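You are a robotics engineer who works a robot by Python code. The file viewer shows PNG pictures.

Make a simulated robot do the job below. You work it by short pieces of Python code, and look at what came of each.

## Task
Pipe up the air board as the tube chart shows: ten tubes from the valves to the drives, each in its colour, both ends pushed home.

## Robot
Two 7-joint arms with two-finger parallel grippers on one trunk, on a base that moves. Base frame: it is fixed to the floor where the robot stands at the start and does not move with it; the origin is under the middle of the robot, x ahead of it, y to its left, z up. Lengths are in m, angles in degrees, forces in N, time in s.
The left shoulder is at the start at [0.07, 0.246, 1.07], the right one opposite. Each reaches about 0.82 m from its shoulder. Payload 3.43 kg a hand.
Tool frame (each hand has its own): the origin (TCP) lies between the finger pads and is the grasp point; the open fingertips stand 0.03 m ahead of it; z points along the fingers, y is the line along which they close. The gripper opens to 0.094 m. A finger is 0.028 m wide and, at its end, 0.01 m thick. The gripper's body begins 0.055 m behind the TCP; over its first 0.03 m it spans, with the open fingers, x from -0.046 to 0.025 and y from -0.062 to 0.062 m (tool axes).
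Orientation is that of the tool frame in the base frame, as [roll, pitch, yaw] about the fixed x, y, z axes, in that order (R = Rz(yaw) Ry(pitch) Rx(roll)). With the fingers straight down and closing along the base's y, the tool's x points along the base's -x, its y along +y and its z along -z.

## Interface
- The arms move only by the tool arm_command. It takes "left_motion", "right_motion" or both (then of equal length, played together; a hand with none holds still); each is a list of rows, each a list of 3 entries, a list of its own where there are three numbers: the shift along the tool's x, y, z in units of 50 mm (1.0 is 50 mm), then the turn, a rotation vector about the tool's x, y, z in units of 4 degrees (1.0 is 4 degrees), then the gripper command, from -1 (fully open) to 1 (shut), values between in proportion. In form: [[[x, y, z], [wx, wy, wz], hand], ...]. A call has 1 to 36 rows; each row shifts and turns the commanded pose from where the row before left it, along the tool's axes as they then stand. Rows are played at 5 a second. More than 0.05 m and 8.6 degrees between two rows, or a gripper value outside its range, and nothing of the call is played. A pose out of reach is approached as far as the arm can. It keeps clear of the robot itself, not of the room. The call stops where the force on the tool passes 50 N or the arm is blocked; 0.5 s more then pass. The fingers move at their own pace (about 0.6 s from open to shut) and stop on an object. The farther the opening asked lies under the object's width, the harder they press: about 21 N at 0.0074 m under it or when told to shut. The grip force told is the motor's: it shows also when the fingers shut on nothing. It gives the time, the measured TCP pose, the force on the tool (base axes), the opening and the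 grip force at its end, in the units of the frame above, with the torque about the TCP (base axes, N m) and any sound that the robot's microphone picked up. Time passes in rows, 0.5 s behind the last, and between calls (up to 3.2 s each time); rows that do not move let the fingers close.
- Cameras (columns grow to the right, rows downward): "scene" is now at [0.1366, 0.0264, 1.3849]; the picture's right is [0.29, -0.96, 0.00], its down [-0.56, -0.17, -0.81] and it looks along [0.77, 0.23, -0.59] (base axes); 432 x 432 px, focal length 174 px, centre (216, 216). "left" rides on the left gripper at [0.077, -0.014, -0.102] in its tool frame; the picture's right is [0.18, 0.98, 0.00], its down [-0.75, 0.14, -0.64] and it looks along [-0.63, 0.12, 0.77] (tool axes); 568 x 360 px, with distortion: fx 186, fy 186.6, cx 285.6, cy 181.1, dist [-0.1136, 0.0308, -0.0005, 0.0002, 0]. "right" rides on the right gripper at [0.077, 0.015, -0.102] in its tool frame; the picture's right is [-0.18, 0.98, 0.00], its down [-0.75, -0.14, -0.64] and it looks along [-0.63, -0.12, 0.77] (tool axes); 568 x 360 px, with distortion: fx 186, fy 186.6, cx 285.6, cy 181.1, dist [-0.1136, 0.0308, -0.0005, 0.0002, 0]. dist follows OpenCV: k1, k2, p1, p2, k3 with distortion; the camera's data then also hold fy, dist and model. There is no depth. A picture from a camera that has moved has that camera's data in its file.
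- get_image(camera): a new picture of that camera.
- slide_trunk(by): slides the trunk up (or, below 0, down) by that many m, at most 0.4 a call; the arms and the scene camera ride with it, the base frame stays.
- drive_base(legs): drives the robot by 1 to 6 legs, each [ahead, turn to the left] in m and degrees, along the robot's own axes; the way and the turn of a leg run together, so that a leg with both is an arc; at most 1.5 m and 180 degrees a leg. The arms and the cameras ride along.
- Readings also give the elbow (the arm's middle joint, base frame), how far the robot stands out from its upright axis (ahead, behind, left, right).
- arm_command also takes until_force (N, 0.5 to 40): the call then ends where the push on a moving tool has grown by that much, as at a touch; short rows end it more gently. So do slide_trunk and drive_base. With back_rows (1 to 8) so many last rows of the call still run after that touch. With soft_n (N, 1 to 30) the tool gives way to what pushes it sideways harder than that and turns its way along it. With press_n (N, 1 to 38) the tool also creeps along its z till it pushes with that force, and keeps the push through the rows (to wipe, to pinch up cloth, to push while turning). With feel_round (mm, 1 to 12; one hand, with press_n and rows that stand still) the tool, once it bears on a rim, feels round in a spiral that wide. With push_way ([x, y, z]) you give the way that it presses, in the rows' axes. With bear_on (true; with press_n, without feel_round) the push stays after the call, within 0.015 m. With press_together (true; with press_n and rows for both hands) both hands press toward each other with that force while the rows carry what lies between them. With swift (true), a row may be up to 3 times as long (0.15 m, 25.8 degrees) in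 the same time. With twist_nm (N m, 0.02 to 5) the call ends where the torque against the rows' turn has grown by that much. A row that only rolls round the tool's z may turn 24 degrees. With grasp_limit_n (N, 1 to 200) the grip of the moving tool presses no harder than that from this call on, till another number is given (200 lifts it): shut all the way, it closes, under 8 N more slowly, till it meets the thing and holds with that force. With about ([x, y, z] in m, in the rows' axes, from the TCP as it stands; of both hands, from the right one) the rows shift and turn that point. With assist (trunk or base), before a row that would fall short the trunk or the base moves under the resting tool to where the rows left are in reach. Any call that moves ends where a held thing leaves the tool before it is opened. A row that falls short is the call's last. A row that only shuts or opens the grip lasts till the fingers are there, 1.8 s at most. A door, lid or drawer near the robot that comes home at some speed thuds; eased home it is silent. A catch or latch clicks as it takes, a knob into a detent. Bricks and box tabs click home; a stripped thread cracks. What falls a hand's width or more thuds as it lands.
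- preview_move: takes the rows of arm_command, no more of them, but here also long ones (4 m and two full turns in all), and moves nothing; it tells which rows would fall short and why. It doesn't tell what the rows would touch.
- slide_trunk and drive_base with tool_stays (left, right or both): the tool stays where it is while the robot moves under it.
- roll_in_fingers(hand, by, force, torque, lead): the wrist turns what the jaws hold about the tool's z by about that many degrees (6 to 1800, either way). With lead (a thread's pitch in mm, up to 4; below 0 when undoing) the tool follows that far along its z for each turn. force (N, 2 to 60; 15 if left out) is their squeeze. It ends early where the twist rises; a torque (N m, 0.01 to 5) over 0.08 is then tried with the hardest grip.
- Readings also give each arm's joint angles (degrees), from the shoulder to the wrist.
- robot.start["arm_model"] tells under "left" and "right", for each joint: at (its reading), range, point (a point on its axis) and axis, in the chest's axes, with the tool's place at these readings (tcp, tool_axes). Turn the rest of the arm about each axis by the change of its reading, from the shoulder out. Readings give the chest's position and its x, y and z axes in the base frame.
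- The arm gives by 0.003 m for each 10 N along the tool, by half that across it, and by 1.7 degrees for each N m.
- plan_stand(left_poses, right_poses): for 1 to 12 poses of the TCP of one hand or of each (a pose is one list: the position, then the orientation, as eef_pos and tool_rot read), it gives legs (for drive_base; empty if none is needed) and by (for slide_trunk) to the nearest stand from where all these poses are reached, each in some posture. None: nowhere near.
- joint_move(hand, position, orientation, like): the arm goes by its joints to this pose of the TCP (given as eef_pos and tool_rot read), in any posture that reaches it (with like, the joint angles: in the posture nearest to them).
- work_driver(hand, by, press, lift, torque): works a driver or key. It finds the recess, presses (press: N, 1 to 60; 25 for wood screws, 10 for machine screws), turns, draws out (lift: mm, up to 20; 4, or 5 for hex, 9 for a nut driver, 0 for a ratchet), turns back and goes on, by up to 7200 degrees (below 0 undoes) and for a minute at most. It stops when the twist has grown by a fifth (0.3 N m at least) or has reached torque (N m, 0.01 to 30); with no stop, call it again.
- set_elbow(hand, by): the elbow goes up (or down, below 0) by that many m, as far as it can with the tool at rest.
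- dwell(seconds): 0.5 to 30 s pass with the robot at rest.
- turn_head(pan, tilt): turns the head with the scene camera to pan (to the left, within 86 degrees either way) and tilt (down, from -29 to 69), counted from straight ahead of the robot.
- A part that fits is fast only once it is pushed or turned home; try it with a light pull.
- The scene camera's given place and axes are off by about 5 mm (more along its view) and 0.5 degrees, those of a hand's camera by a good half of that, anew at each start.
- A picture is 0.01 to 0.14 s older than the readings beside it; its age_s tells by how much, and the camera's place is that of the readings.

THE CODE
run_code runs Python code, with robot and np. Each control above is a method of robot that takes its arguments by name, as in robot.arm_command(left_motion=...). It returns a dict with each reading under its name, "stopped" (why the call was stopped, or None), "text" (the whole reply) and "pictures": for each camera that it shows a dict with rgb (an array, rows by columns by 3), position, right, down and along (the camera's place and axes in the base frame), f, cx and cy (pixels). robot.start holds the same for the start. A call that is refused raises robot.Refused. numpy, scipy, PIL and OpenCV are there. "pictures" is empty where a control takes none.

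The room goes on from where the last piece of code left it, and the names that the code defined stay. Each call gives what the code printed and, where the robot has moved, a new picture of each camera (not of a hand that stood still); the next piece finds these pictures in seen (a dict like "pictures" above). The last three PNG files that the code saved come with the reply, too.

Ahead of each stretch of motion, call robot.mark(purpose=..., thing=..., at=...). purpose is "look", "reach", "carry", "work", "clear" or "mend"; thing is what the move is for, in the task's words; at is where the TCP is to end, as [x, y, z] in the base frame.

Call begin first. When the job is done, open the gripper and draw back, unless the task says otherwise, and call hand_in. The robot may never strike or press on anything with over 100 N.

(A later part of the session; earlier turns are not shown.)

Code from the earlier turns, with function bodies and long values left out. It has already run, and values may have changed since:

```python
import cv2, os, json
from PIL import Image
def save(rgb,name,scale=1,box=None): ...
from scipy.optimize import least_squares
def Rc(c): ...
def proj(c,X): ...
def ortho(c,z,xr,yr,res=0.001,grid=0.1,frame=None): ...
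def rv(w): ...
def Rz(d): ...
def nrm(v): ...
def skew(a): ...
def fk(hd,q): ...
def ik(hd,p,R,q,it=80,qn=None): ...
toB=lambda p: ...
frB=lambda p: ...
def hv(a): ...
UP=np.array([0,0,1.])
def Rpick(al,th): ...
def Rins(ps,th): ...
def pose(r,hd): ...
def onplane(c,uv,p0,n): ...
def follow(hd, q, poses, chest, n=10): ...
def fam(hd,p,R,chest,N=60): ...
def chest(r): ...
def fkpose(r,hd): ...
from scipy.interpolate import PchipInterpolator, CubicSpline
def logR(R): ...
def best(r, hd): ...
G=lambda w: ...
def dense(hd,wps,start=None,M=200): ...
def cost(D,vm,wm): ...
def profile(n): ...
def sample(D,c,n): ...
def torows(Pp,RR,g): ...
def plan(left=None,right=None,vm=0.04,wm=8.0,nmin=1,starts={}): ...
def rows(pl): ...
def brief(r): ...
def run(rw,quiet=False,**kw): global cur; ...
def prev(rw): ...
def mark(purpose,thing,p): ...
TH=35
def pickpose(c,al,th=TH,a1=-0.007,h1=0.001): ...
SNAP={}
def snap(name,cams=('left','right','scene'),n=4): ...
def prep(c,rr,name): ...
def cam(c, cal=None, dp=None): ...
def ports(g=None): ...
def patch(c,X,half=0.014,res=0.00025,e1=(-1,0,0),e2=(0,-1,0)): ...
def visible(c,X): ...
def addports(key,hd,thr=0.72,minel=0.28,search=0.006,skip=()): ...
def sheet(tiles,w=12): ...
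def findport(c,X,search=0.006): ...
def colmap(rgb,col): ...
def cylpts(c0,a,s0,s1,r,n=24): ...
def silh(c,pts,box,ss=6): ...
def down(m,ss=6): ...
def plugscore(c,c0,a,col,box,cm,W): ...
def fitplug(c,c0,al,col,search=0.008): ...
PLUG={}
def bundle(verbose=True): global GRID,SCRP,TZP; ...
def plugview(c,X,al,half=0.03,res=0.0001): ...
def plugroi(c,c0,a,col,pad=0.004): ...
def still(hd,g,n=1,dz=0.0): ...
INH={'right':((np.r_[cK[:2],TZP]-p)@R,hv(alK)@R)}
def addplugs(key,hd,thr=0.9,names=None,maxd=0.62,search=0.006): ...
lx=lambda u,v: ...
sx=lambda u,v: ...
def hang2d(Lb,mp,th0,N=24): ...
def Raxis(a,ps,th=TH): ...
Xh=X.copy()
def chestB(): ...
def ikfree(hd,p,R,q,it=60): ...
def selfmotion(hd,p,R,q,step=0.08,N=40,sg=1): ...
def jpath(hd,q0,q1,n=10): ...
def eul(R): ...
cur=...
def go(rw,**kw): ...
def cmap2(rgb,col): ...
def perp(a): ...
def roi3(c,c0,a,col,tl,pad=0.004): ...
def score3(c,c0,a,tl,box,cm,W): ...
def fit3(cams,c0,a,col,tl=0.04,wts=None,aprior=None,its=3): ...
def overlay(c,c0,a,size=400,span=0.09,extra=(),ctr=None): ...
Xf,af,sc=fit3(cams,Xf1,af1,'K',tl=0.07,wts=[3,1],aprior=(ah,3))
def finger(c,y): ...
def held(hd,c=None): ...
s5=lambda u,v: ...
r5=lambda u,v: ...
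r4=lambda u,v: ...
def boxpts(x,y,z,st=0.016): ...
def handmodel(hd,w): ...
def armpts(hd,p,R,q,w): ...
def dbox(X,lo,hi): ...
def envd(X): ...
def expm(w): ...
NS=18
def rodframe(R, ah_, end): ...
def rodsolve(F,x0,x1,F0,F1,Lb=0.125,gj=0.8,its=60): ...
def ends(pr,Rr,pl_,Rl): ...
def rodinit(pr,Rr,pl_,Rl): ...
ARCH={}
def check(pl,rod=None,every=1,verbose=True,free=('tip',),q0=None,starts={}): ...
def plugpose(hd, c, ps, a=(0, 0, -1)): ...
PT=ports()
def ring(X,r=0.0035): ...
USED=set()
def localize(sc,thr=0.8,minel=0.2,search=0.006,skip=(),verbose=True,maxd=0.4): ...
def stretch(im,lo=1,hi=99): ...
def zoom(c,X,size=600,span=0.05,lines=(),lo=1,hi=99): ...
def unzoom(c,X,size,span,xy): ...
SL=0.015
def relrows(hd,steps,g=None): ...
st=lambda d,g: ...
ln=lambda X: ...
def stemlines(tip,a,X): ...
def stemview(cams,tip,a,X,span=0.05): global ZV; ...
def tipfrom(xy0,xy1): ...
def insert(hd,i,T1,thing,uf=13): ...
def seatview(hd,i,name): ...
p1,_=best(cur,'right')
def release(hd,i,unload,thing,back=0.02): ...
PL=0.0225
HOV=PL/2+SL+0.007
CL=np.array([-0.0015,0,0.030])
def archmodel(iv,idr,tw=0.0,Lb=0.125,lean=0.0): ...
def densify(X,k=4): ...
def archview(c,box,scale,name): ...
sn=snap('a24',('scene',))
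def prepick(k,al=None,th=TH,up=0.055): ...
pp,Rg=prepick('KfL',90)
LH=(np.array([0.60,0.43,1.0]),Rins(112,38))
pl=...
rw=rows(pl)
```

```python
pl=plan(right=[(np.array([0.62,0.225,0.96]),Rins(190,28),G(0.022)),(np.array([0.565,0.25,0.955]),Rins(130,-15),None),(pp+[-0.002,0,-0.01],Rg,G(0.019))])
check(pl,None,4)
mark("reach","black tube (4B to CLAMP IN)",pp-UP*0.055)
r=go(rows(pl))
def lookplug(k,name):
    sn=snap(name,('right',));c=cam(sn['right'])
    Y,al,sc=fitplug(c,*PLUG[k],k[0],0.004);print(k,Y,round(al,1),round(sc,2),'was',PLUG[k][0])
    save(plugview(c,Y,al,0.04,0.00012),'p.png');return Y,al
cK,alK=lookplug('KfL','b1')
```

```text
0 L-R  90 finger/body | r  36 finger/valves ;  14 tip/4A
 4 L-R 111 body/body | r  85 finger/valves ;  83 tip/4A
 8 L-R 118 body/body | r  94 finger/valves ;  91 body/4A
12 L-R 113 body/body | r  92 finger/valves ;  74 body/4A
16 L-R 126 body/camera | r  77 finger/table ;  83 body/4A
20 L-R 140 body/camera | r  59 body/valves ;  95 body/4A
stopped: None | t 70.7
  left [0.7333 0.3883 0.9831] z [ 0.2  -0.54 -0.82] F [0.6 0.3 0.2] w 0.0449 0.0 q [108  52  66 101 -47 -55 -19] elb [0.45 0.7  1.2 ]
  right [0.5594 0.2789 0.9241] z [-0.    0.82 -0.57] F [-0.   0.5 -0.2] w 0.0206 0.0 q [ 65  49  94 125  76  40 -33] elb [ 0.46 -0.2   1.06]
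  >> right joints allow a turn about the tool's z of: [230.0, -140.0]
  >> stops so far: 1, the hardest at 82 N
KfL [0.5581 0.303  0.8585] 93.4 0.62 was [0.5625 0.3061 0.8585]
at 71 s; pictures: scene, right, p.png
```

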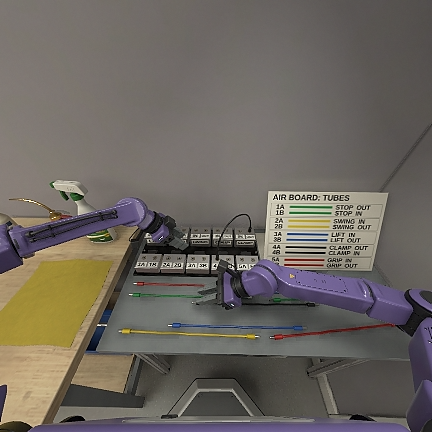

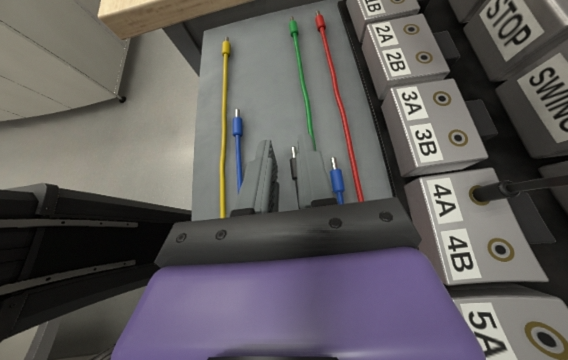

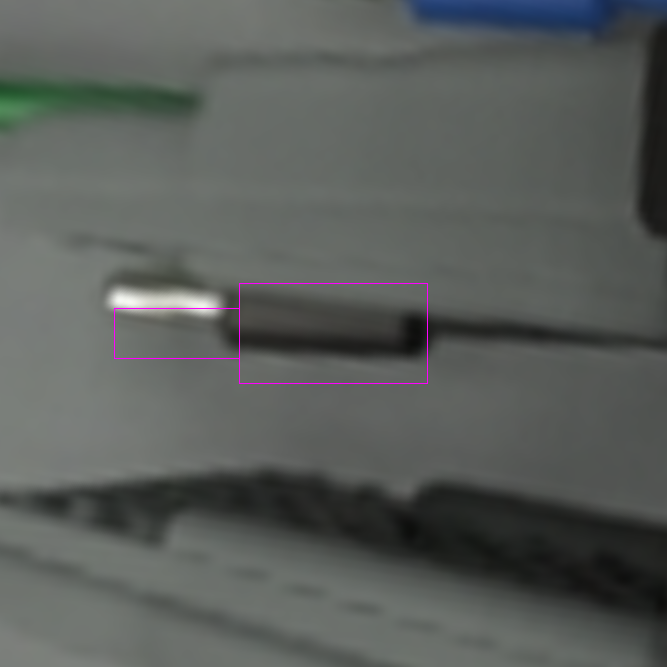

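```python
c=localize(SNAP['b1']['right'])
PL_=[]
for key in ('a5','a1'):
    cc=cam(SNAP[key]['right']);Y,al,sc=fitplug(cc,*PLUG['KfL'],'K',0.004);print(key,Y,al,sc);PL_.append(Y)
Y=np.array([0.5622,0.3035,TZP])
save(np.hstack([overlay(cc,Y,hv(90),450,0.07) for cc in (c,cam(SNAP['a5']['right']),cam(SNAP['a1']['right']))]),'p.png')
```

```text
right dp [ 0.6 -0.2 -0. ] [-0.09 -0.    0.02] [('2A', 0.95, 0.2), ('2B', 0.94, 0.1), ('3A', 0.96, 0.0), ('3B', 0.96, 0.1), ('4B', 0.95, 0.0)]
a5 [0.5621 0.3024 0.8585] 89.92745981125073 0.8614151248550964
a1 [0.5617 0.3005 0.8585] 90.29311254387294 0.8269773908077297
at 71 s; pictures: p.png
```

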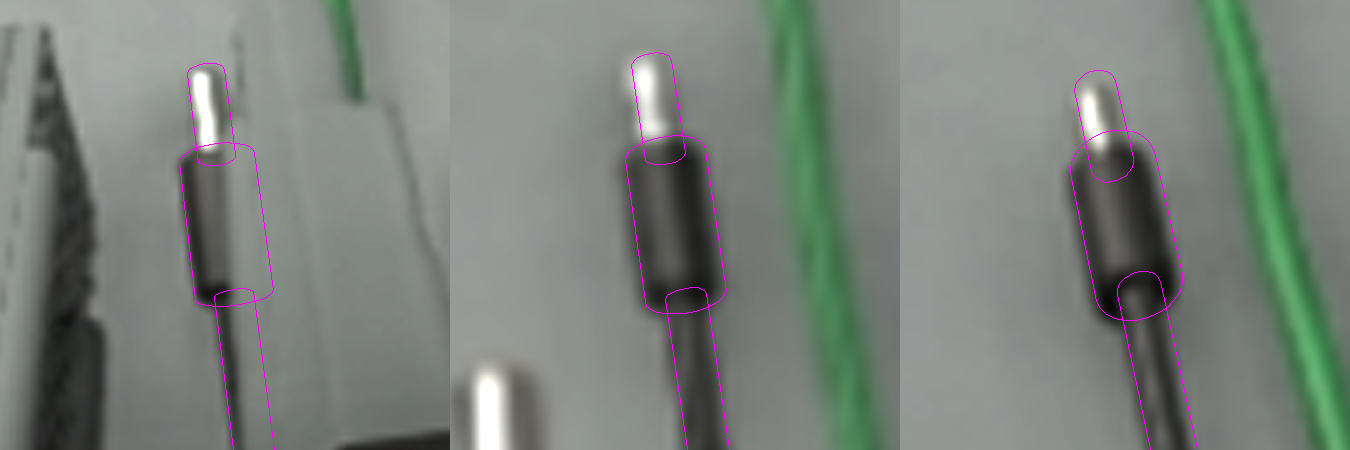

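```python
ZT=0.8785
def grasp(Y,al,thing,dp,side=0.0,th=TH,close=True):
    Rg=Rpick(al,th);pg=np.r_[(Y-hv(al)*0.022+hv(al-90)*side-dp)[:2],ZT+0.0006]
    if th!=TH:
        pg+=pickpose(Y,al,th)[0]-pickpose(Y,al,TH)[0]
    mark("reach",thing,pg)
    r=go(rows(plan(right=[(pg+UP*0.006,Rg,None)],vm=0.02)),quiet=True)
    p,R=best(cur,'right');d=pg-p
    r=run(relrows('right',[d*0.4,d*0.35,d*0.25]),quiet=True,until_force=3)
    p,R=best(cur,'right');print('at',p-pg,r['stopped'],toB(r['right_force']))
    if p[2]>pg[2]+0.002: raise RuntimeError('stopped high')
    r=run(still('right',1.0,1))
    p,R=best(cur,'right');INH['right']=((np.r_[Y[:2],TZP]-p-dp)@R*[1,0,1]+[0.0004,0,0.0014],np.array([np.sin(np.radians(th)),0,np.cos(np.radians(th))]));print(INH['right'])
    sn=snap('g',('right',));c=cam(sn['right']);save(overlay(c,*held('right'),500,0.07),'p.png')
grasp(np.array([0.5621,0.3030,TZP]),90,"black tube (4B to CLAMP IN)",SNAP['b1']['right']['dp'][:3],side=-0.0015)
```

```text
at [0.0011 0.0003 0.0036] stopped in row 3 (right hand): the force on the tool changed by as much as was asked; the commanded pose now lies on the row's line, as far along as the tool got [-0.3081  0.652   1.2   ]
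Traceback (most recent call last):
  File "code59", line 16, in <module>
    grasp(np.array([0.5621,0.3030,TZP]),90,"black tube (4B to CLAMP IN)",SNAP['b1']['right']['dp'][:3],side=-0.0015)
    ~~~~~^^^^^^^^^^^^^^^^^^^^^^^^^^^^^^^^^^^^^^^^^^^^^^^^^^^^^^^^^^^^^^^^^^^^^^^^^^^^^^^^^^^^^^^^^^^^^^^^^^^^^^^^^^^
  File "code59", line 12, in grasp
    if p[2]>pg[2]+0.002: raise RuntimeError('stopped high')
                         ^^^^^^^^^^^^^^^^^^^^^^^^^^^^^^^^^^
RuntimeError: stopped high
at 73 s; pictures: scene, right
```

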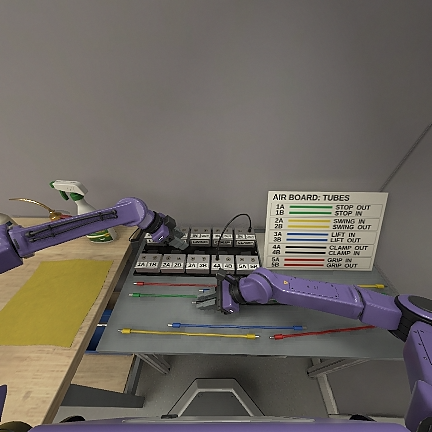

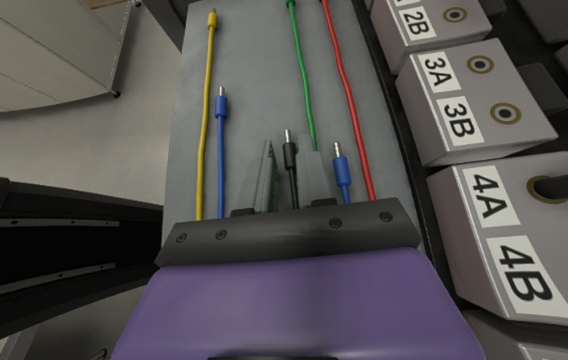

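```python
sn=snap('b2',('right',));c=localize(sn['right']);print(c['tcp'],cur['right_gripper_width'])
Y=np.array([0.5621,0.3030,TZP]);w=cur['right_gripper_width']/2
o=ortho(cam(SNAP['a5']['right']),0.855,(0.54,0.62),(0.24,0.38),0.0002,0.01)
save(o,'s.png')
save(overlay(c,Y,hv(90),700,0.09,[finger(c,w),finger(c,w+0.01),finger(c,-w)]),'p.png')
```

```text
right dp [-0.2 -0.5 -0.6] [-0.08  0.02  0.04] [('2B', 0.91, 0.1), ('3A', 0.94, 0.1), ('3B', 0.95, 0.0)]
[0.5609 0.2811 0.8821] 0.0203
at 73 s; pictures: s.png, p.png
```

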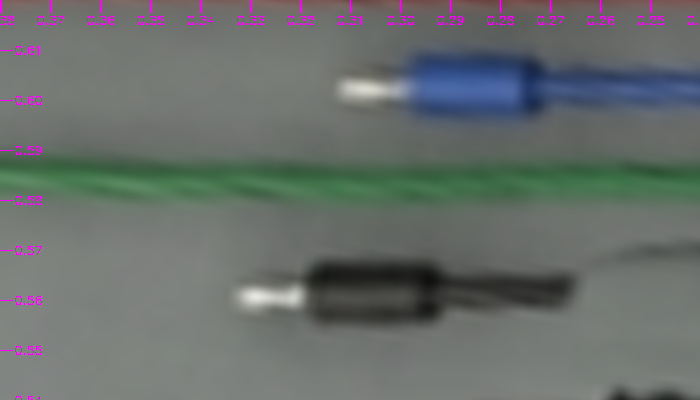

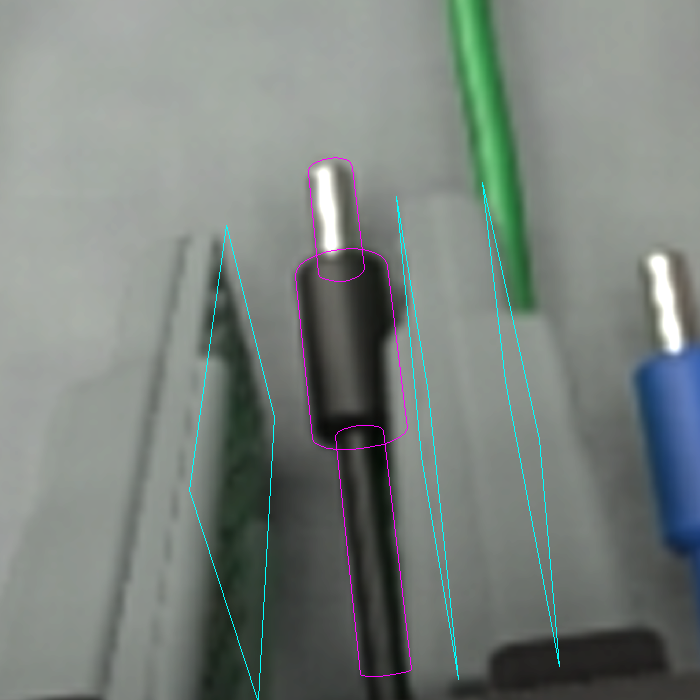

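```python
p,R=best(cur,'right');dp=sn['right']['dp'][:3]*0.5
mark("reach","black tube (4B to CLAMP IN)",np.r_[p[0]-0.0025,p[1],ZT])
r=run(relrows('right',[[-0.0025,0,0],[0,0,-0.002],[0,0,-0.0018]]),until_force=3)
def closeon(Y,dp,th=TH):
    p,R=best(cur,'right')
    if p[2]>ZT+0.0025+pickpose(Y,90,th)[0][2]-pickpose(Y,90,TH)[0][2]: raise RuntimeError('stopped high %s'%p)
    r=run(still('right',1.0,1))
    p,R=best(cur,'right');INH['right']=((np.r_[Y[:2],TZP]-p-dp)@R*[1,0,1],np.array([np.sin(np.radians(th)),0,np.cos(np.radians(th))]));print(INH['right'])
    sn=snap('g',('right',));c=cam(sn['right']);save(overlay(c,*held('right'),500,0.07),'p.png')
closeon(Y,dp)
```

```text
stopped: None | t 74.1
  left [0.7333 0.3882 0.9829] z [ 0.19 -0.54 -0.82] F [-1.4  0.4 -0.5] w 0.0449 0.0 q [108  52  66 101 -47 -55 -19] elb [0.45 0.71 1.2 ]
  right [0.5593 0.282  0.8784] z [-0.    0.82 -0.57] F [-1.  -0.2 -0.1] w 0.0204 0.0 q [ 60  47  92 121  75  36 -37] elb [ 0.46 -0.19  1.04]
  >> right joints allow a turn about the tool's z of: [240.0, -140.0]
  >> stops so far: 1, the hardest at 82 N
stopped: None | t 74.7
  left [0.7332 0.3883 0.9829] z [ 0.19 -0.54 -0.82] F [0.4 0.5 0. ] w 0.0449 0.1 q [108  52  66 101 -47 -55 -19] elb [0.45 0.71 1.2 ]
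  right [0.5593 0.2821 0.8783] z [-0.    0.82 -0.57] F [-0.3 -0.5  0.2] w 0.0113 21.1 q [ 60  47  92 121  75  36 -37] elb [ 0.46 -0.19  1.04]
  >> right joints allow a turn about the tool's z of: [240.0, -140.0]
  >> stops so far: 1, the hardest at 82 N
(array([-0.0039,  0.    ,  0.0285]), array([0.5736, 0.    , 0.8192]))
at 75 s; pictures: scene, right, p.png
```

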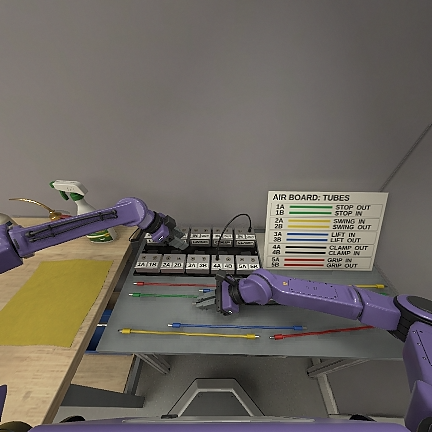

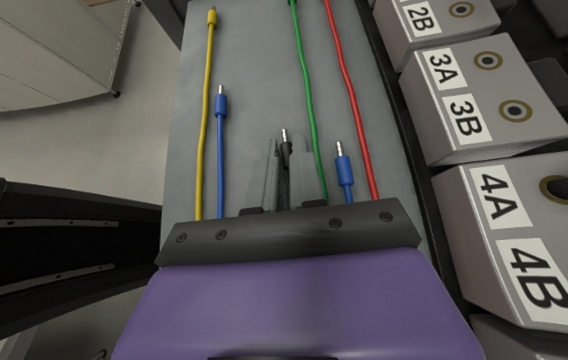

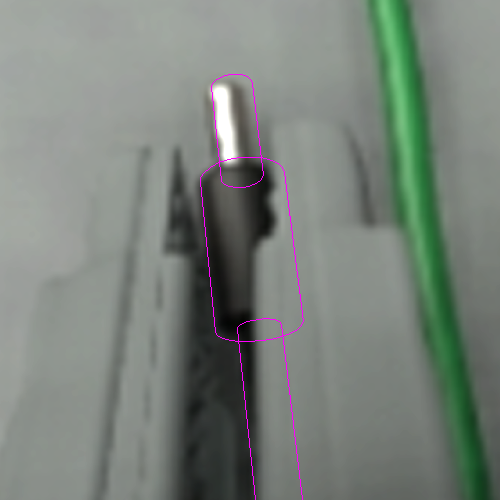

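```python
HR=(np.array([0.58,0.27,1.27]),Rpick(90,38))
HOFF=np.array([0.003,-0.130,-0.316]);AH=nrm([0.01,-0.115,-0.993])
def lift(thing,via,ps0,lvia,hr=None):
    global Xh,PS0
    hr=hr or HR;p,R=best(cur,'right');PS0=ps0
    Xh=hr[0]+hr[1]@INH['right'][0]+HOFF;Rh=Raxis(AH,ps0);ph=Xh-Rh@CL
    pl=plan(right=[(p+UP*0.03,R,None)]+via+[(*hr,None)],left=lvia,vm=0.035)
    check(pl,None,4);mark("carry",thing,hr[0]);r=go(rows(pl),quiet=True);print(r['stopped'])
    if r['stopped']: return
    pl=plan(left=[(ph-0.05*Rh[:,2],Rh,G(0.04))],vm=0.035)
    check(pl,None,4);mark("reach","free end of the "+thing,ph);r=go(rows(pl))
lift("black tube (4B to CLAMP IN)",[(np.array([0.535,0.23,1.05]),Rpick(90,38),None),(np.array([0.54,0.19,1.21]),Rpick(90,38),None)],112,[(np.array([0.68,0.42,0.99]),Rins(111,36),None),(np.array([0.60,0.41,0.99]),Rins(112,38),None)])
def fithang(col,name,prevs=(),tl=0.06):
    global Xf,af
    sn=snap(name,('left','scene'));cl=localize(sn['left'],minel=0.15,maxd=0.45);cs=cam(sn['scene'])
    bst=(-2,None)
    for dy in np.arange(-0.016,0.0161,0.002):
        for dz in np.arange(-0.016,0.0161,0.002):
            X=Xh+cl['Rt'][:,1]*dy+UP*dz;s_=score3(cl,X,AH,0.03,*roi3(cl,X,AH,col,0.03))
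            if s_>bst[0]: bst=(s_,X)
    X=bst[1];r_=nrm(X-cl['position']);bst=(-2,None)
    for dd in np.arange(-0.02,0.0201,0.002):
        Y=X+r_*dd;s_=score3(cs,Y,AH,tl,*roi3(cs,Y,AH,col,tl))
        if s_>bst[0]: bst=(s_,Y)
    Xf,af,sc=fit3([cl,cs],bst[1],AH,col,tl=tl,wts=[3,1],aprior=(AH,3));print('plug',Xf,af,sc,'vs expected',Xf-Xh)
    save(sheet([overlay(c,Xf,af,600,0.12) for c in (cl,cs)],2),'p.png')
```

```text
0 L-R 144 body/camera | l  68 finger/drives ; 106 tip/4A | r  14 finger/table ;  93 body/4A
 4 L-R 152 finger/tip | l  87 finger/drives ; 133 tip/4A | r  89 elbow/rwall ; 126 body/4A
 8 L-R 180 body/tip | l  90 finger/valves ; 153 tip/4A | r  63 elbow/rwall ; 190 body/4A
12 L-R 223 body/tip | l  91 finger/valves ; 164 tip/4A | r  95 elbow/rwall ; 254 tip/4A
15 L-R 185 wrist/tip | l  95 finger/valves ; 167 tip/4A | r 149 elbow/rwall ; 260 body/4A
None
 0 L-R 184 wrist/tip | l  95 finger/valves ; 167 tip/4A
 4 L-R 109 wrist/tip | l 102 wrist/chest ; 103 tip/4A
 8 L-R  63 wrist/tip | l  90 wrist/chest ; 114 finger/4A
stopped: None | t 80.7
  left [0.566  0.2098 0.9913] z [ 0.23 -0.62 -0.75] F [ 0.2 -0.   0. ] w 0.0404 0.1 q [114  36  66 131 -94 -38  46] elb [0.49 0.64 1.24]
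  right [0.5796 0.2719 1.269 ] z [ 0.    0.79 -0.62] F [-0.1  0.1 -0.8] w 0.0115 20.8 q [104  39 116 109 100  79 -32] elb [ 0.5  -0.16  1.22]
  >> left joints allow a turn about the tool's z of: [290.0, -120.0]
  >> stops so far: 1, the hardest at 82 N
at 81 s; pictures: scene, right, left
```

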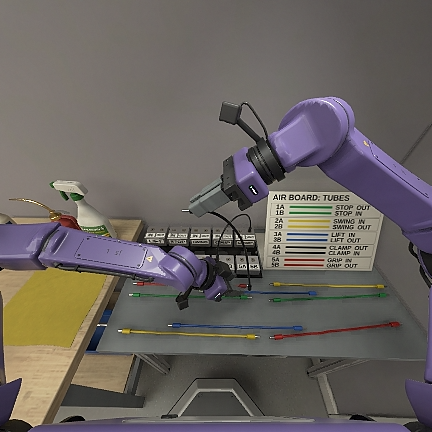

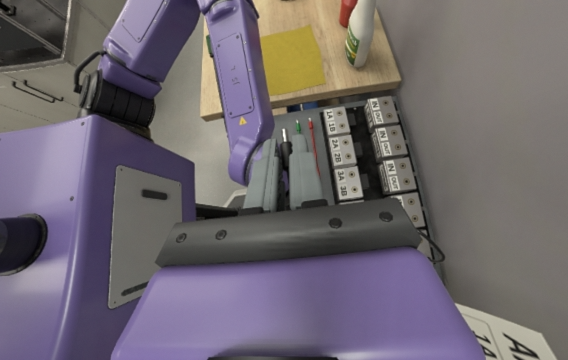

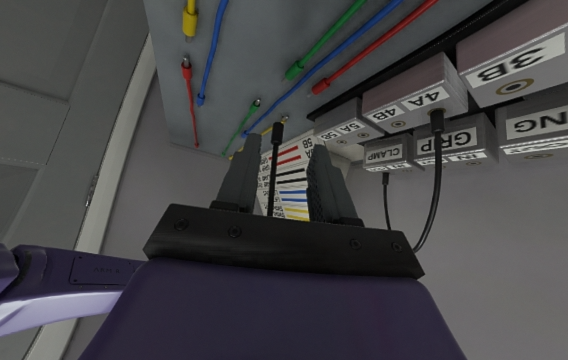

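```python
fithang('K','b3')
```

```text
left dp [-1.5 -0.5 -0.3] [-0.14  0.12 -0.06] [('3B', 0.93, 0.0), ('4B', 0.96, 0.0), ('5A', 0.97, 0.0), ('5B', 0.94, 0.1), ('SWING OUT', 0.88, 0.0), ('GRIP IN', 0.85, 0.1)]
plug [0.5801 0.1505 0.9326] [-0.0146 -0.1133 -0.9935] [0.92, 0.65] vs expected [-0.0029 -0.0096 -0.0008]
at 82 s; pictures: p.png
```

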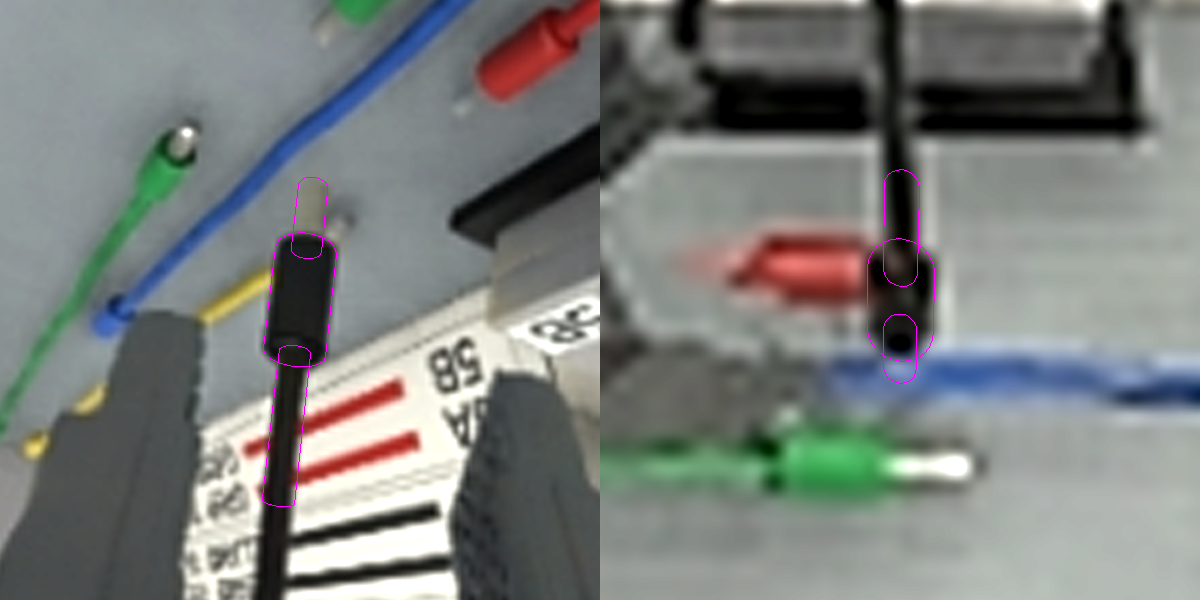

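```python
GONE={'Kn','Kf'}
def sceneloc(sc):
    c=cam(sc);ob=[]
    for k,(X,al) in PLUG.items():
        if k[:2] in GONE or not visible(c,X): continue
        Y,al2,s_=fitplug(c,X,al,k[0],0)
        if s_>0.94 and np.linalg.norm(Y-X)<0.006: ob.append((X,proj(c,Y)))
    if len(ob)>=3:
        def mod(w):
            o=dict(c);o['right'],o['down'],o['along']=(Rc(c)@rv(w)).T;return o
        o=least_squares(lambda w:np.r_[(proj(mod(w),np.array([a for a,b in ob]))-np.array([b for a,b in ob])).ravel()/0.2,w/0.004],np.zeros(3),x_scale=1e-3,loss='soft_l1')
        print('scene corr',np.degrees(o.x).round(2),len(ob));return mod(o.x)
    return c
cs=sceneloc(SNAP['b3']['scene']);cl=cam(SNAP['b3']['left'])
Xf,af,sc=fit3([cl,cs],Xf,af,'K',tl=0.06,wts=[3,1],aprior=(AH,3));print(Xf,af,sc)
def takehang(col,name,prevname,thing):
    global Xf2
    cl=cam(SNAP[prevname]['left']);dp=SNAP[prevname]['left']['dp']
    Rh=Raxis(af,PS0);ph=Xf-Rh@CL-dp[:3]
    mark("reach","free end of the "+thing,ph)
    r=go(rows(plan(left=[(ph,Rh,G(0.026))],vm=0.02)),quiet=True)
    sn=snap(name,('left','scene'));c2=localize(sn['left'],minel=0.12,maxd=0.45)
    Xf2,a2,sc=fit3([cl,c2],Xf,af,col,tl=0.035,aprior=(af,2));print('two left views',Xf2-Xf,a2,sc)
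    print('in tool',(Xf-c2['tcp'])@c2['Rt'],(Xf2-c2['tcp'])@c2['Rt'],af@c2['Rt'])
    w=cur['left_gripper_width']/2
    save(sheet([overlay(c,Xf,af,600,0.10,[finger(c2,w),finger(c2,-w)]) for c in (c2,cam(sn['scene']))],2),'p.png')
    return c2
c2=takehang('K','b4','b3',"black tube")
```

```text
scene corr [ 0.01 -0.02 -0.01] 15
[0.58   0.151  0.9332] [-0.0111 -0.117  -0.9931] [0.92, 0.65]
left dp [-0.8 -2.2 -1.1] [ 0.    0.05 -0.04] [('4B', 0.96, 0.0), ('5A', 0.97, 0.1), ('5B', 0.92, 0.1)]
two left views [-0.      0.0011 -0.001 ] [-0.0017 -0.1201 -0.9928] [0.9, 0.9]
in tool [-0.0013 -0.0007  0.0295] [ 0.0001 -0.0002  0.0295] [ 0.575  -0.001   0.8181]
at 83 s; pictures: scene, left, p.png
```

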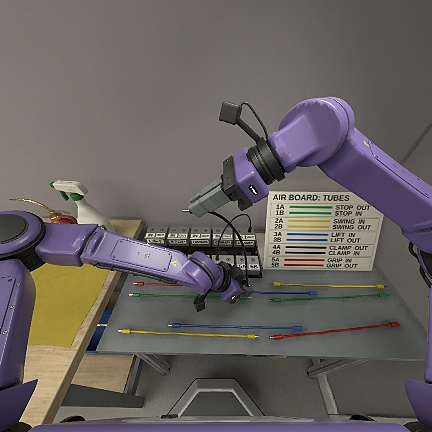

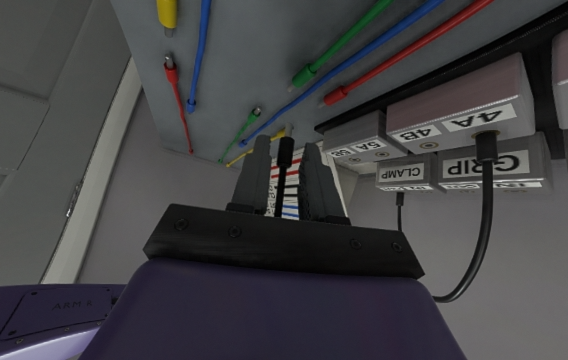

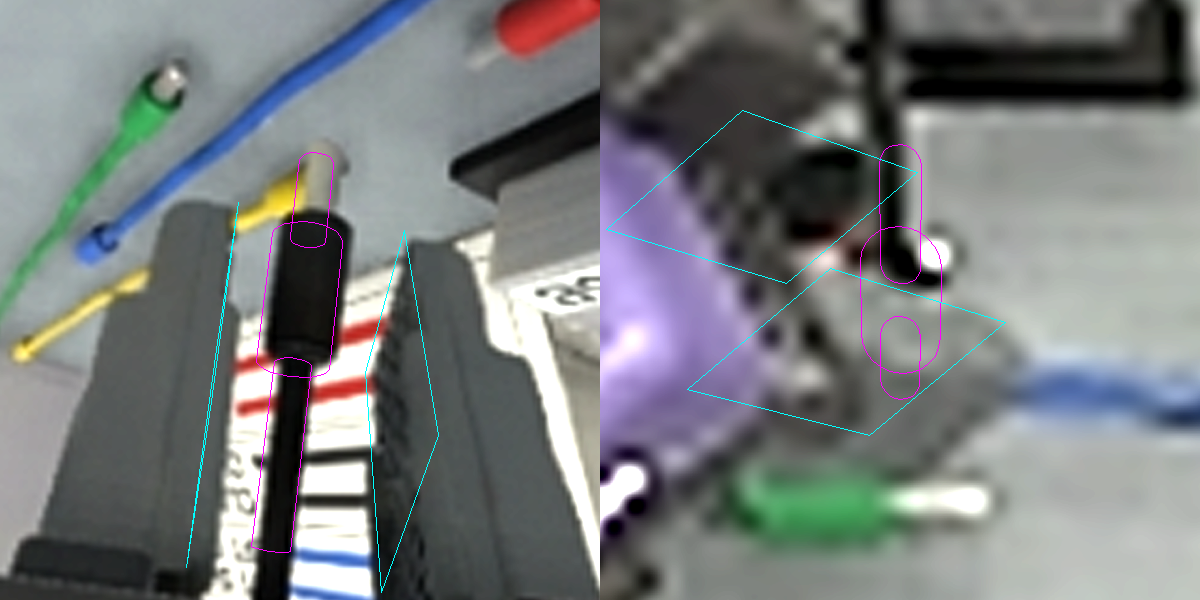

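```python
def closehang(col,sn_name,c2):
    cs=sceneloc(SNAP[sn_name]['scene'])
    X3,a3,sc=fit3([c2,cs],Xf2,af,col,tl=0.06,wts=[3,1],aprior=(af,2))
    print('now',X3-Xf,a3,sc,'in tool',(X3-c2['tcp'])@c2['Rt'])
    return X3,a3
X3,a3=closehang('K','b4',c2)
INH['left']=(np.array([0.0015,0,0.0298]),nrm(af@c2['Rt']*[1,0,1]))
r=run(still('left',1.0,1))
def statics(hd,p,R,w=0.012):
    c,Rch=chestB();q,e=ik(hd,(p-c)@Rch,Rch.T@R,np.radians({'left':[100,10,70,60,-47,-56,-10],'right':[110,26,62,114,44,65,-115]}[hd]),200)
    A,la=armpts(hd,p,R,q,w);out=[]
    for k,d in envd(A[:,:3]).items():
        d=d-A[:,3]+np.where(np.isin(la,('tip','finger'))&(k in('table','valves','drives')),1,0)+np.where((la=='upper')&(k=='chest'),1,0)
        if d.min()<0.04: out.append('%s/%s %.0f'%(la[d.argmin()],k,d.min()*1e3))
    for k,Y in ARCH.items():
        D=np.linalg.norm(A[:,None,:3]-Y[None],axis=2).min(1)-A[:,3]-0.003
        if D.min()<0.02: out.append('%s/%s %.0f'%(la[D.argmin()],k,D.min()*1e3))
    return out,round(e,4),np.degrees(q).round().tolist()
for ps in (90,95,100,105,110,115): print(ps,*statics('left',*plugpose('left',PT[18]+UP*PL/2,ps)))
```

```text
scene corr [ 0.   -0.02 -0.02] 13
now [-0.0003  0.0027 -0.0013] [ 0.0049 -0.1278 -0.9918] [0.77, 0.23] in tool [0.0014 0.0001 0.0287]
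stopped: None | t 84.0
  left [0.5747 0.1713 0.9563] z [ 0.21 -0.62 -0.75] F [-0.5  0.1 -0.1] w 0.0111 21.0 q [ 107   27   67  124 -102  -38   52] elb [0.51 0.61 1.22]
  right [0.5799 0.2707 1.2688] z [ 0.    0.79 -0.62] F [ 0.2  0.8 -0.7] w 0.0115 20.7 q [104  39 116 109 100  79 -32] elb [ 0.5  -0.16  1.22]
  >> left joints allow a turn about the tool's z of: [290.0, -120.0]
  >> stops so far: 1, the hardest at 82 N
90 ['wrist/wall 12', 'body/4A 8'] 0.0001 [86.0, -11.0, 85.0, 19.0, -31.0, -83.0, -45.0]
95 ['body/wall 18', 'body/4A 3'] 0.0001 [88.0, -4.0, 82.0, 33.0, -35.0, -74.0, -37.0]
100 ['body/wall 20', 'body/4A -2'] 0.0002 [89.0, -0.0, 80.0, 41.0, -38.0, -67.0, -31.0]
105 ['body/wall 22', 'body/4A -6'] 0.0 [91.0, 2.0, 77.0, 47.0, -41.0, -62.0, -25.0]
110 ['body/wall 25', 'body/4A -6'] 0.0 [93.0, 3.0, 74.0, 51.0, -44.0, -57.0, -18.0]
115 ['body/wall 28', 'body/4A -6'] 0.0001 [95.0, 4.0, 71.0, 55.0, -47.0, -52.0, -11.0]
at 84 s; pictures: scene, left
```

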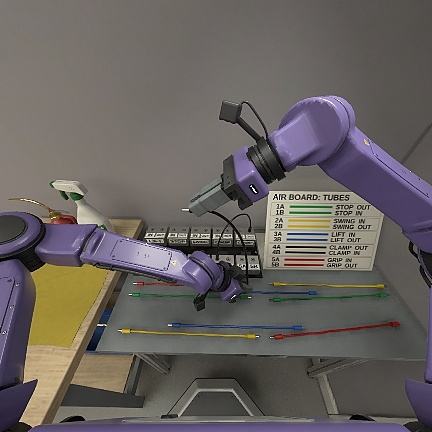

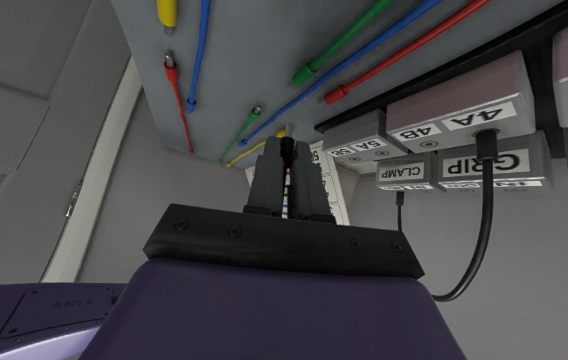

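```python
INH['left']=(np.array([0.0015,0,0.0292]),INH['left'][1])
ROD=rodinit(*best(cur,'right'),*best(cur,'left'))
DPL=np.array([-0.002,-0.002,-0.001])
Lp=plugpose('left',PT[18]+UP*HOV-DPL,102)
Rw=plugpose('right',(0.665,0.135,0.955),200)
wl=[(*plugpose('left',(0.62,0.20,0.99),110),None),(*plugpose('left',(0.70,0.225,1.09),108),None),(*plugpose('left',(0.80,0.21,1.095),105),None),(*plugpose('left',(0.838,0.18,1.01),102),None),(*Lp,None)]
wr=[(np.array([0.57,0.12,1.24]),Rins(115,-25),None),(np.array([0.585,0.06,1.15]),Rins(165,10),None),(*plugpose('right',(0.635,0.095,1.03),198),None),(*Rw,None)]
pl=plan(left=wl,right=wr,vm=0.03,wm=7)
q_,rod_=check(pl,ROD,2);print({k:np.degrees(v).round() for k,v in q_.items()})
rw=rows(pl);r=prev(rw)
```

```text
0 L-R  85 wrist/tip | l  90 finger/valves ; 102 body/4A | r 149 elbow/rwall ; 259 body/4A | d 329 tw    1 rmin  51 l  7 body r 54 body
 2 L-R  69 wrist/tip | l  96 finger/valves ;  93 body/4A | r 130 elbow/rwall ; 256 tip/4A | d 286 tw   10 rmin  77 l 28 body r 44 body
 4 L-R  82 wrist/tip | l 114 finger/valves ;  88 finger/4A | r 112 elbow/rwall ; 251 tip/4A | d 245 tw   36 rmin  66 l 41 body r 45 body
 6 L-R 103 body/tip | l 142 forearm/chest ;  74 tip/4A | r 105 elbow/rwall ; 250 tip/4A | d 221 tw   84 rmin  56 l 47 body r 46 body
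 8 L-R 105 body/tip | l 154 forearm/chest ;  68 tip/4A | r 101 elbow/rwall ; 247 tip/4A | d 204 tw  142 rmin  56 l 48 body r 41 body
10 L-R 124 body/finger | l 168 forearm/chest ;  69 tip/4A | r  95 elbow/rwall ; 240 tip/4A | d 201 tw  194 rmin  64 l 44 body r 33 body
12 L-R 137 body/body | l 141 body/wall ;  59 tip/4A | r  88 elbow/rwall ; 231 tip/4A | d 219 tw  206 rmin  81 l 39 body r 27 body
14 L-R 143 body/body | l  99 body/wall ;  53 tip/4A | r  83 elbow/rwall ; 219 tip/4A | d 238 tw  197 rmin 100 l 33 body r 27 body
16 L-R 159 body/body | l  58 body/wall ;  54 tip/4A | r  73 elbow/rwall ; 203 tip/4A | d 252 tw  177 rmin  88 l 29 body r 32 body
18 L-R 174 body/body | l  36 body/wall ;  37 tip/4A | r  61 elbow/rwall ; 182 tip/4A | d 248 tw  157 rmin  91 l 25 body r 38 body
20 L-R 182 body/tip | l  25 body/wall ;  27 tip/4A | r  52 elbow/rwall ; 156 tip/4A | d 233 tw  138 rmin  90 l 20 body r 40 body
22 L-R 159 body/tip | l  20 body/wall ;  20 body/4A | r  57 elbow/rwall ; 128 tip/4A | d 206 tw  117 rmin  95 l 15 body r 36 body
24 L-R 133 body/tip | l  19 body/wall ;  -4 body/4A | r  76 elbow/rwall ; 105 tip/4A | d 182 tw   96 rmin  80 l 11 body r 30 body
25 L-R 128 body/tip | l  19 body/wall ;  -7 body/4A | r  79 finger/valves ; 100 tip/4A | d 178 tw   92 rmin  78 l 10 body r 29 body
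{'left': array([ 91.,   1.,  81.,  43., -40., -68., -27.]), 'right': array([  99.,   58.,   78.,  135.,   36.,   79., -136.])}
25 rows; every row is in reach
at 84 s; pictures: scene
```

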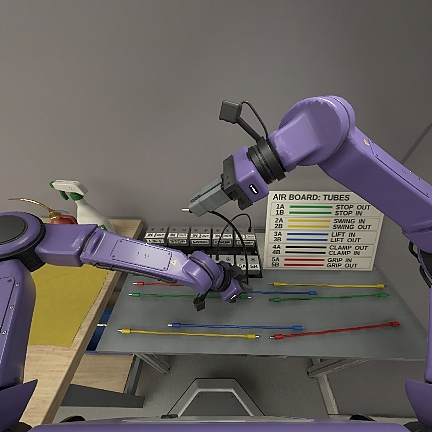

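```python
mark("carry","black tube to CLAMP IN",Lp[0])
r=run(rw)
def hoverview(hd,i,name,span=0.05):
    oth='left' if hd=='right' else 'right';sn=snap(name,n=8);X=ports()[i]
    c0=localize(sn[hd],minel=0.15);c1=localize(sn[oth],minel=0.12,maxd=0.45)
    h_=held(hd,c0);tip=h_[0]+h_[1]*(PL/2+SL);print('model tip',tip-X)
    stemview([c0,c1],tip,h_[1],X,span);return sn
sn=hoverview('left',18,'b5')
```

```text
stopped: None | t 89.5
  left [0.8383 0.1671 0.9703] z [ 0.12 -0.56 -0.82] F [0.2 0.8 0. ] w 0.0111 21.0 q [ 92   1  79  43 -38 -67 -28] elb [0.54 0.47 1.16]
  right [0.6464 0.1265 0.9782] z [ 0.54  0.2  -0.82] F [ 0.   0.7 -0.5] w 0.0115 20.9 q [ 100   58   77  135   36   78 -136] elb [ 0.45 -0.23  1.17]
  >> left joints allow a turn about the tool's z of: [150.0, -220.0]
  >> right joints allow a turn about the tool's z of: [360.0, -220.0]
  >> stops so far: 1, the hardest at 82 N
left dp [-1.1 -0.2 -0.8] [0.04 0.06 0.05] [('5A', 0.96, 0.1), ('5B', 0.95, 0.2), ('GRIP OUT', 0.94, 0.1), ('CLAMP IN', 0.88, 0.2)]
right dp [-1.2  0.4 -0.5] [-0.02 -0.24 -0.04] [('2A', 0.96, 0.0), ('2B', 0.95, 0.1), ('3A', 0.97, 0.0), ('3B', 0.98, 0.0), ('4B', 0.96, 0.0), ('5A', 0.96, 0.1), ('5B', 0.97, 0.0), ('STOP OUT', 0.95, 0.1), ('SWING OUT', 0.94, 0.3), ('GRIP IN', 0.88, 0.6)]
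model tip [ 0.0004 -0.0002  0.0085]
at 89 s; pictures: scene, right, left, p.png
```

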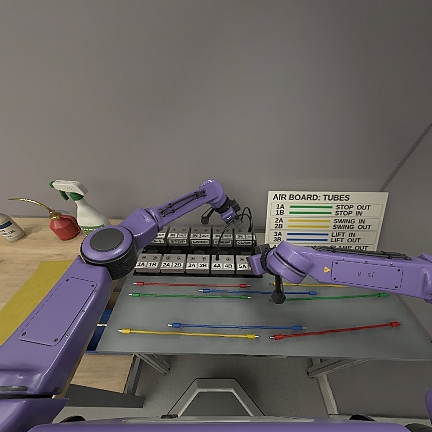

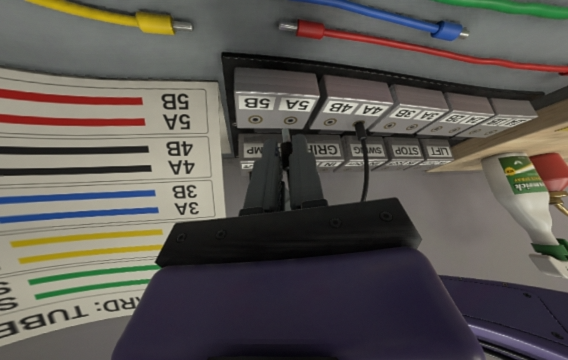

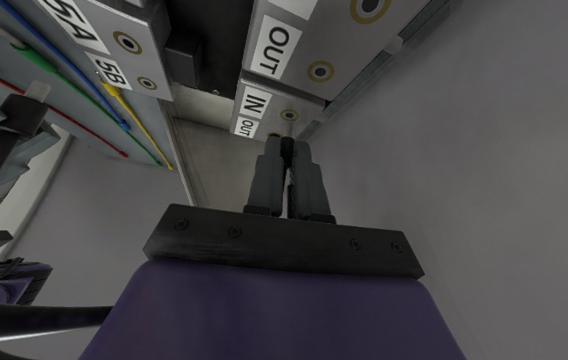

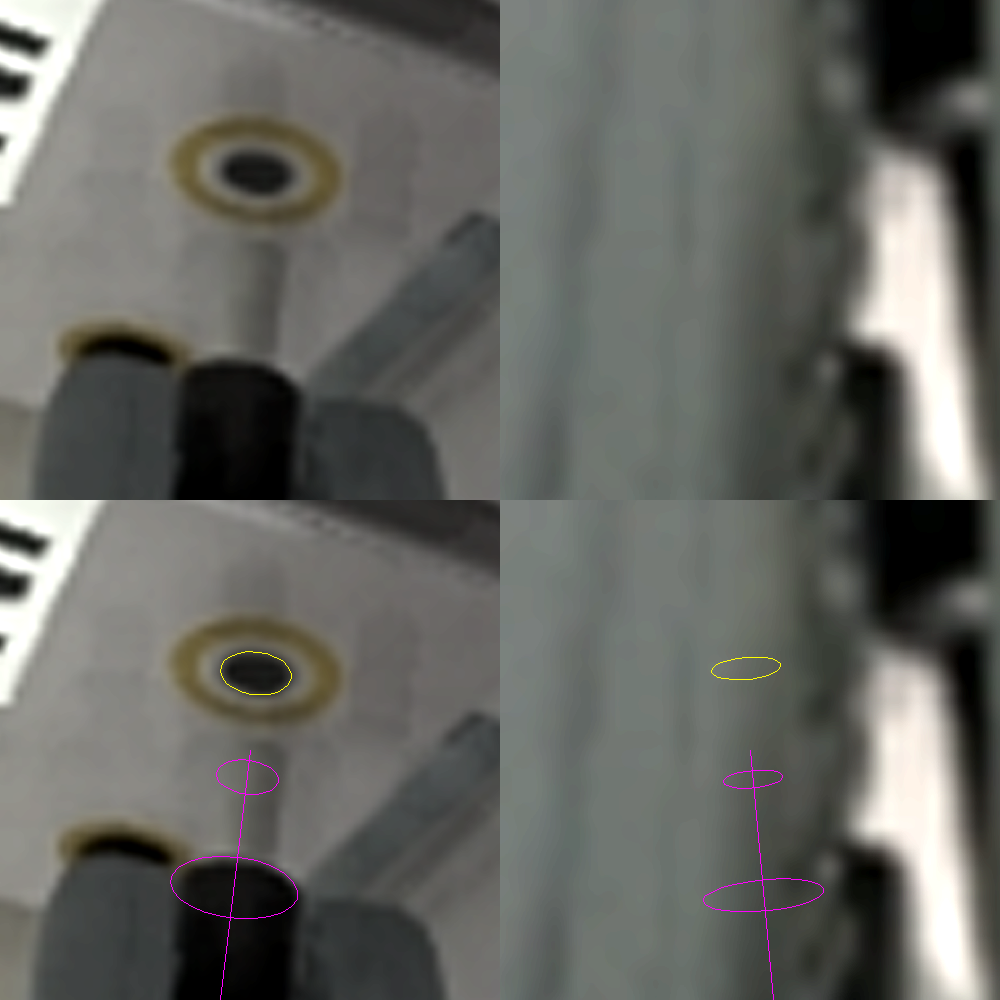

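```python
DPR=np.array([-0.0012,0,-0.0005])
Rp=plugpose('right',PT[7]+UP*HOV-DPR,203)
pl=plan(right=[(*plugpose('right',(0.695,0.18,0.94),202),None),(*Rp,None)],vm=0.025)
check(pl,None,2)
mark("carry","black tube to 4B",Rp[0])
r=go(rows(pl))
sn=hoverview('left',18,'b6')
```

```text
0 L-R 128 body/tip | r  78 elbow/rwall ; 102 tip/4A
 2 L-R 105 body/tip | r  69 finger/valves ;  68 tip/4A
 4 L-R  73 body/body | r  51 finger/valves ;  29 tip/4A
 5 L-R  68 body/body | r  46 finger/valves ;  22 tip/4A
stopped: None | t 90.9
  left [0.8386 0.1672 0.9706] z [ 0.12 -0.56 -0.82] F [ 0.5 -0.4  0.4] w 0.0111 21.2 q [ 91   1  80  43 -39 -67 -27] elb [0.54 0.47 1.16]
  right [0.6948 0.198  0.942 ] z [ 0.53  0.22 -0.82] F [-0.1  0.5 -0.7] w 0.0115 21.3 q [  93   40   78  119   33   74 -133] elb [ 0.5  -0.16  1.16]
  >> right joints allow a turn about the tool's z of: [360.0, -180.0]
  >> stops so far: 1, the hardest at 82 N
left dp [-1.7 -0.6 -1.3] [ 0.02  0.09 -0.05] [('5A', 0.92, 0.0), ('5B', 0.96, 0.0), ('GRIP OUT', 0.95, 0.1), ('CLAMP IN', 0.87, 0.2)]
right dp [-1.8 -0.5 -0.2] [-0.05 -0.15 -0.05] [('1A', 0.91, 0.1), ('1B', 0.94, 0.1), ('2A', 0.96, 0.1), ('2B', 0.97, 0.1), ('3A', 0.97, 0.1), ('3B', 0.96, 0.1), ('4B', 0.87, 0.2), ('5A', 0.93, 0.3), ('5B', 0.97, 0.1), ('LIFT OUT', 0.86, 0.1), ('STOP IN', 0.94, 0.2), ('STOP OUT', 0.82, 0.4), ('CLAMP IN', 0.88, 0.2)]
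model tip [ 0.0001 -0.0006  0.0083]
at 91 s; pictures: scene, right, p.png
```

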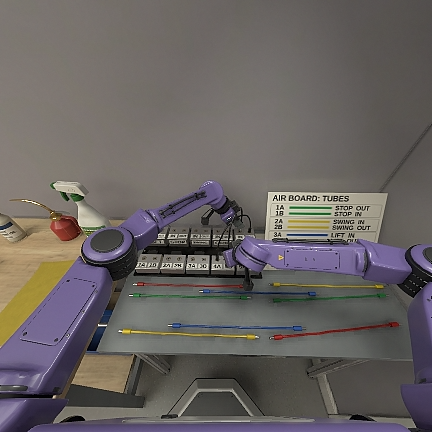

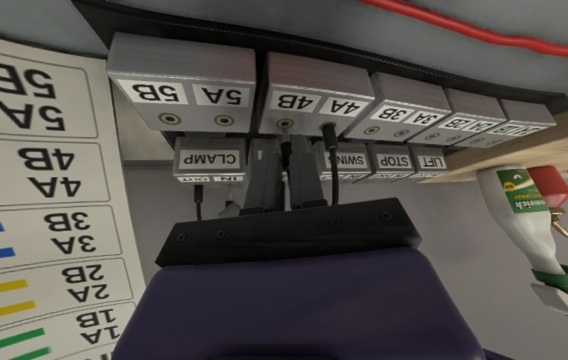

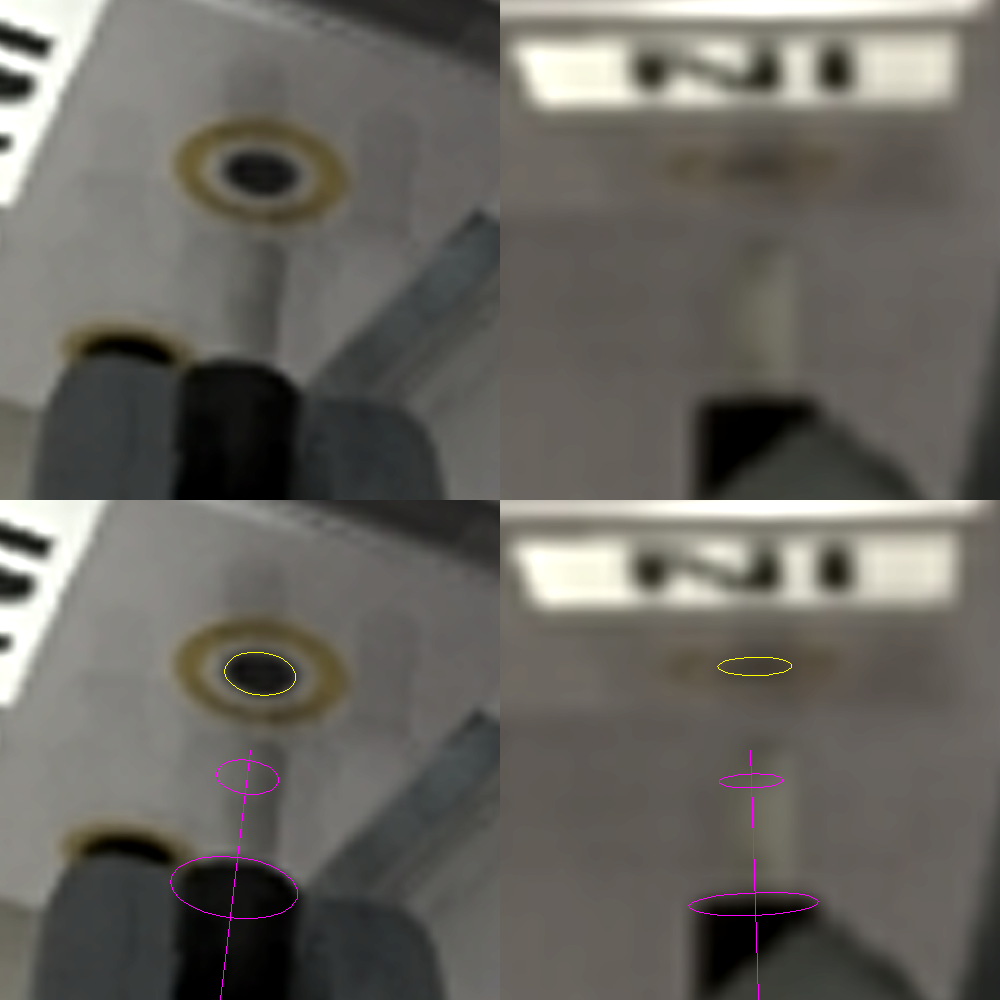

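```python
def insert(hd,i,T1,thing,depth=None,uf=24):
    global DEFL
    depth=depth or {'left':0.024,'right':0.0215}[hd]
    X=ports()[i];p0,_=best(cur,hd);d=X-T1;hgt=-d[2]
    mark("work",thing,p0+d-UP*0.015)
    k=min(0.003,max(hgt-0.003,0))
    if np.hypot(*d[:2])>0.0025: steps=[[d[0]*0.7,d[1]*0.7,-k*0.3],[d[0]*0.3,d[1]*0.3,-k*0.7]]
    else: steps=[[d[0],d[1],-k]]
    rest=hgt-k+depth;n1=int(np.ceil(rest/0.003));steps+=[[0,0,-rest/n1]]*n1
    r=run(relrows(hd,steps),quiet=True,until_force=uf)
    mv=best(cur,hd)[0]-p0;DEFL=hgt+depth+mv[2];heard=[l for l in r['text'].split('\n') if 'heard' in l]
    print('moved',mv,'depth',round(-mv[2]-hgt,4),'defl',round(DEFL,4),'F',toB(r[hd+'_force']).round(1),heard,r['stopped'],'z',best(cur,hd)[0][2]-X[2])
    return r['stopped'] is None and any('snap' in l for l in heard)
T1,e=tipfrom((255,250),(761,248));print(T1-PT[18],e)
ok=insert('left',18,T1,"black tube into CLAMP IN")
seatview('left',18,'b7');
```

```text
[0.0003 0.0003 0.0084] [array([ 0. , -0.4]), array([-0.1,  0.2])]
moved [-0.001   0.0004 -0.0255] depth 0.0171 defl 0.0069 F [ 1.  -0.2 15.3] ['heard: snap'] None z 0.03513487570813256
at 93 s; pictures: scene, left, p.png
```

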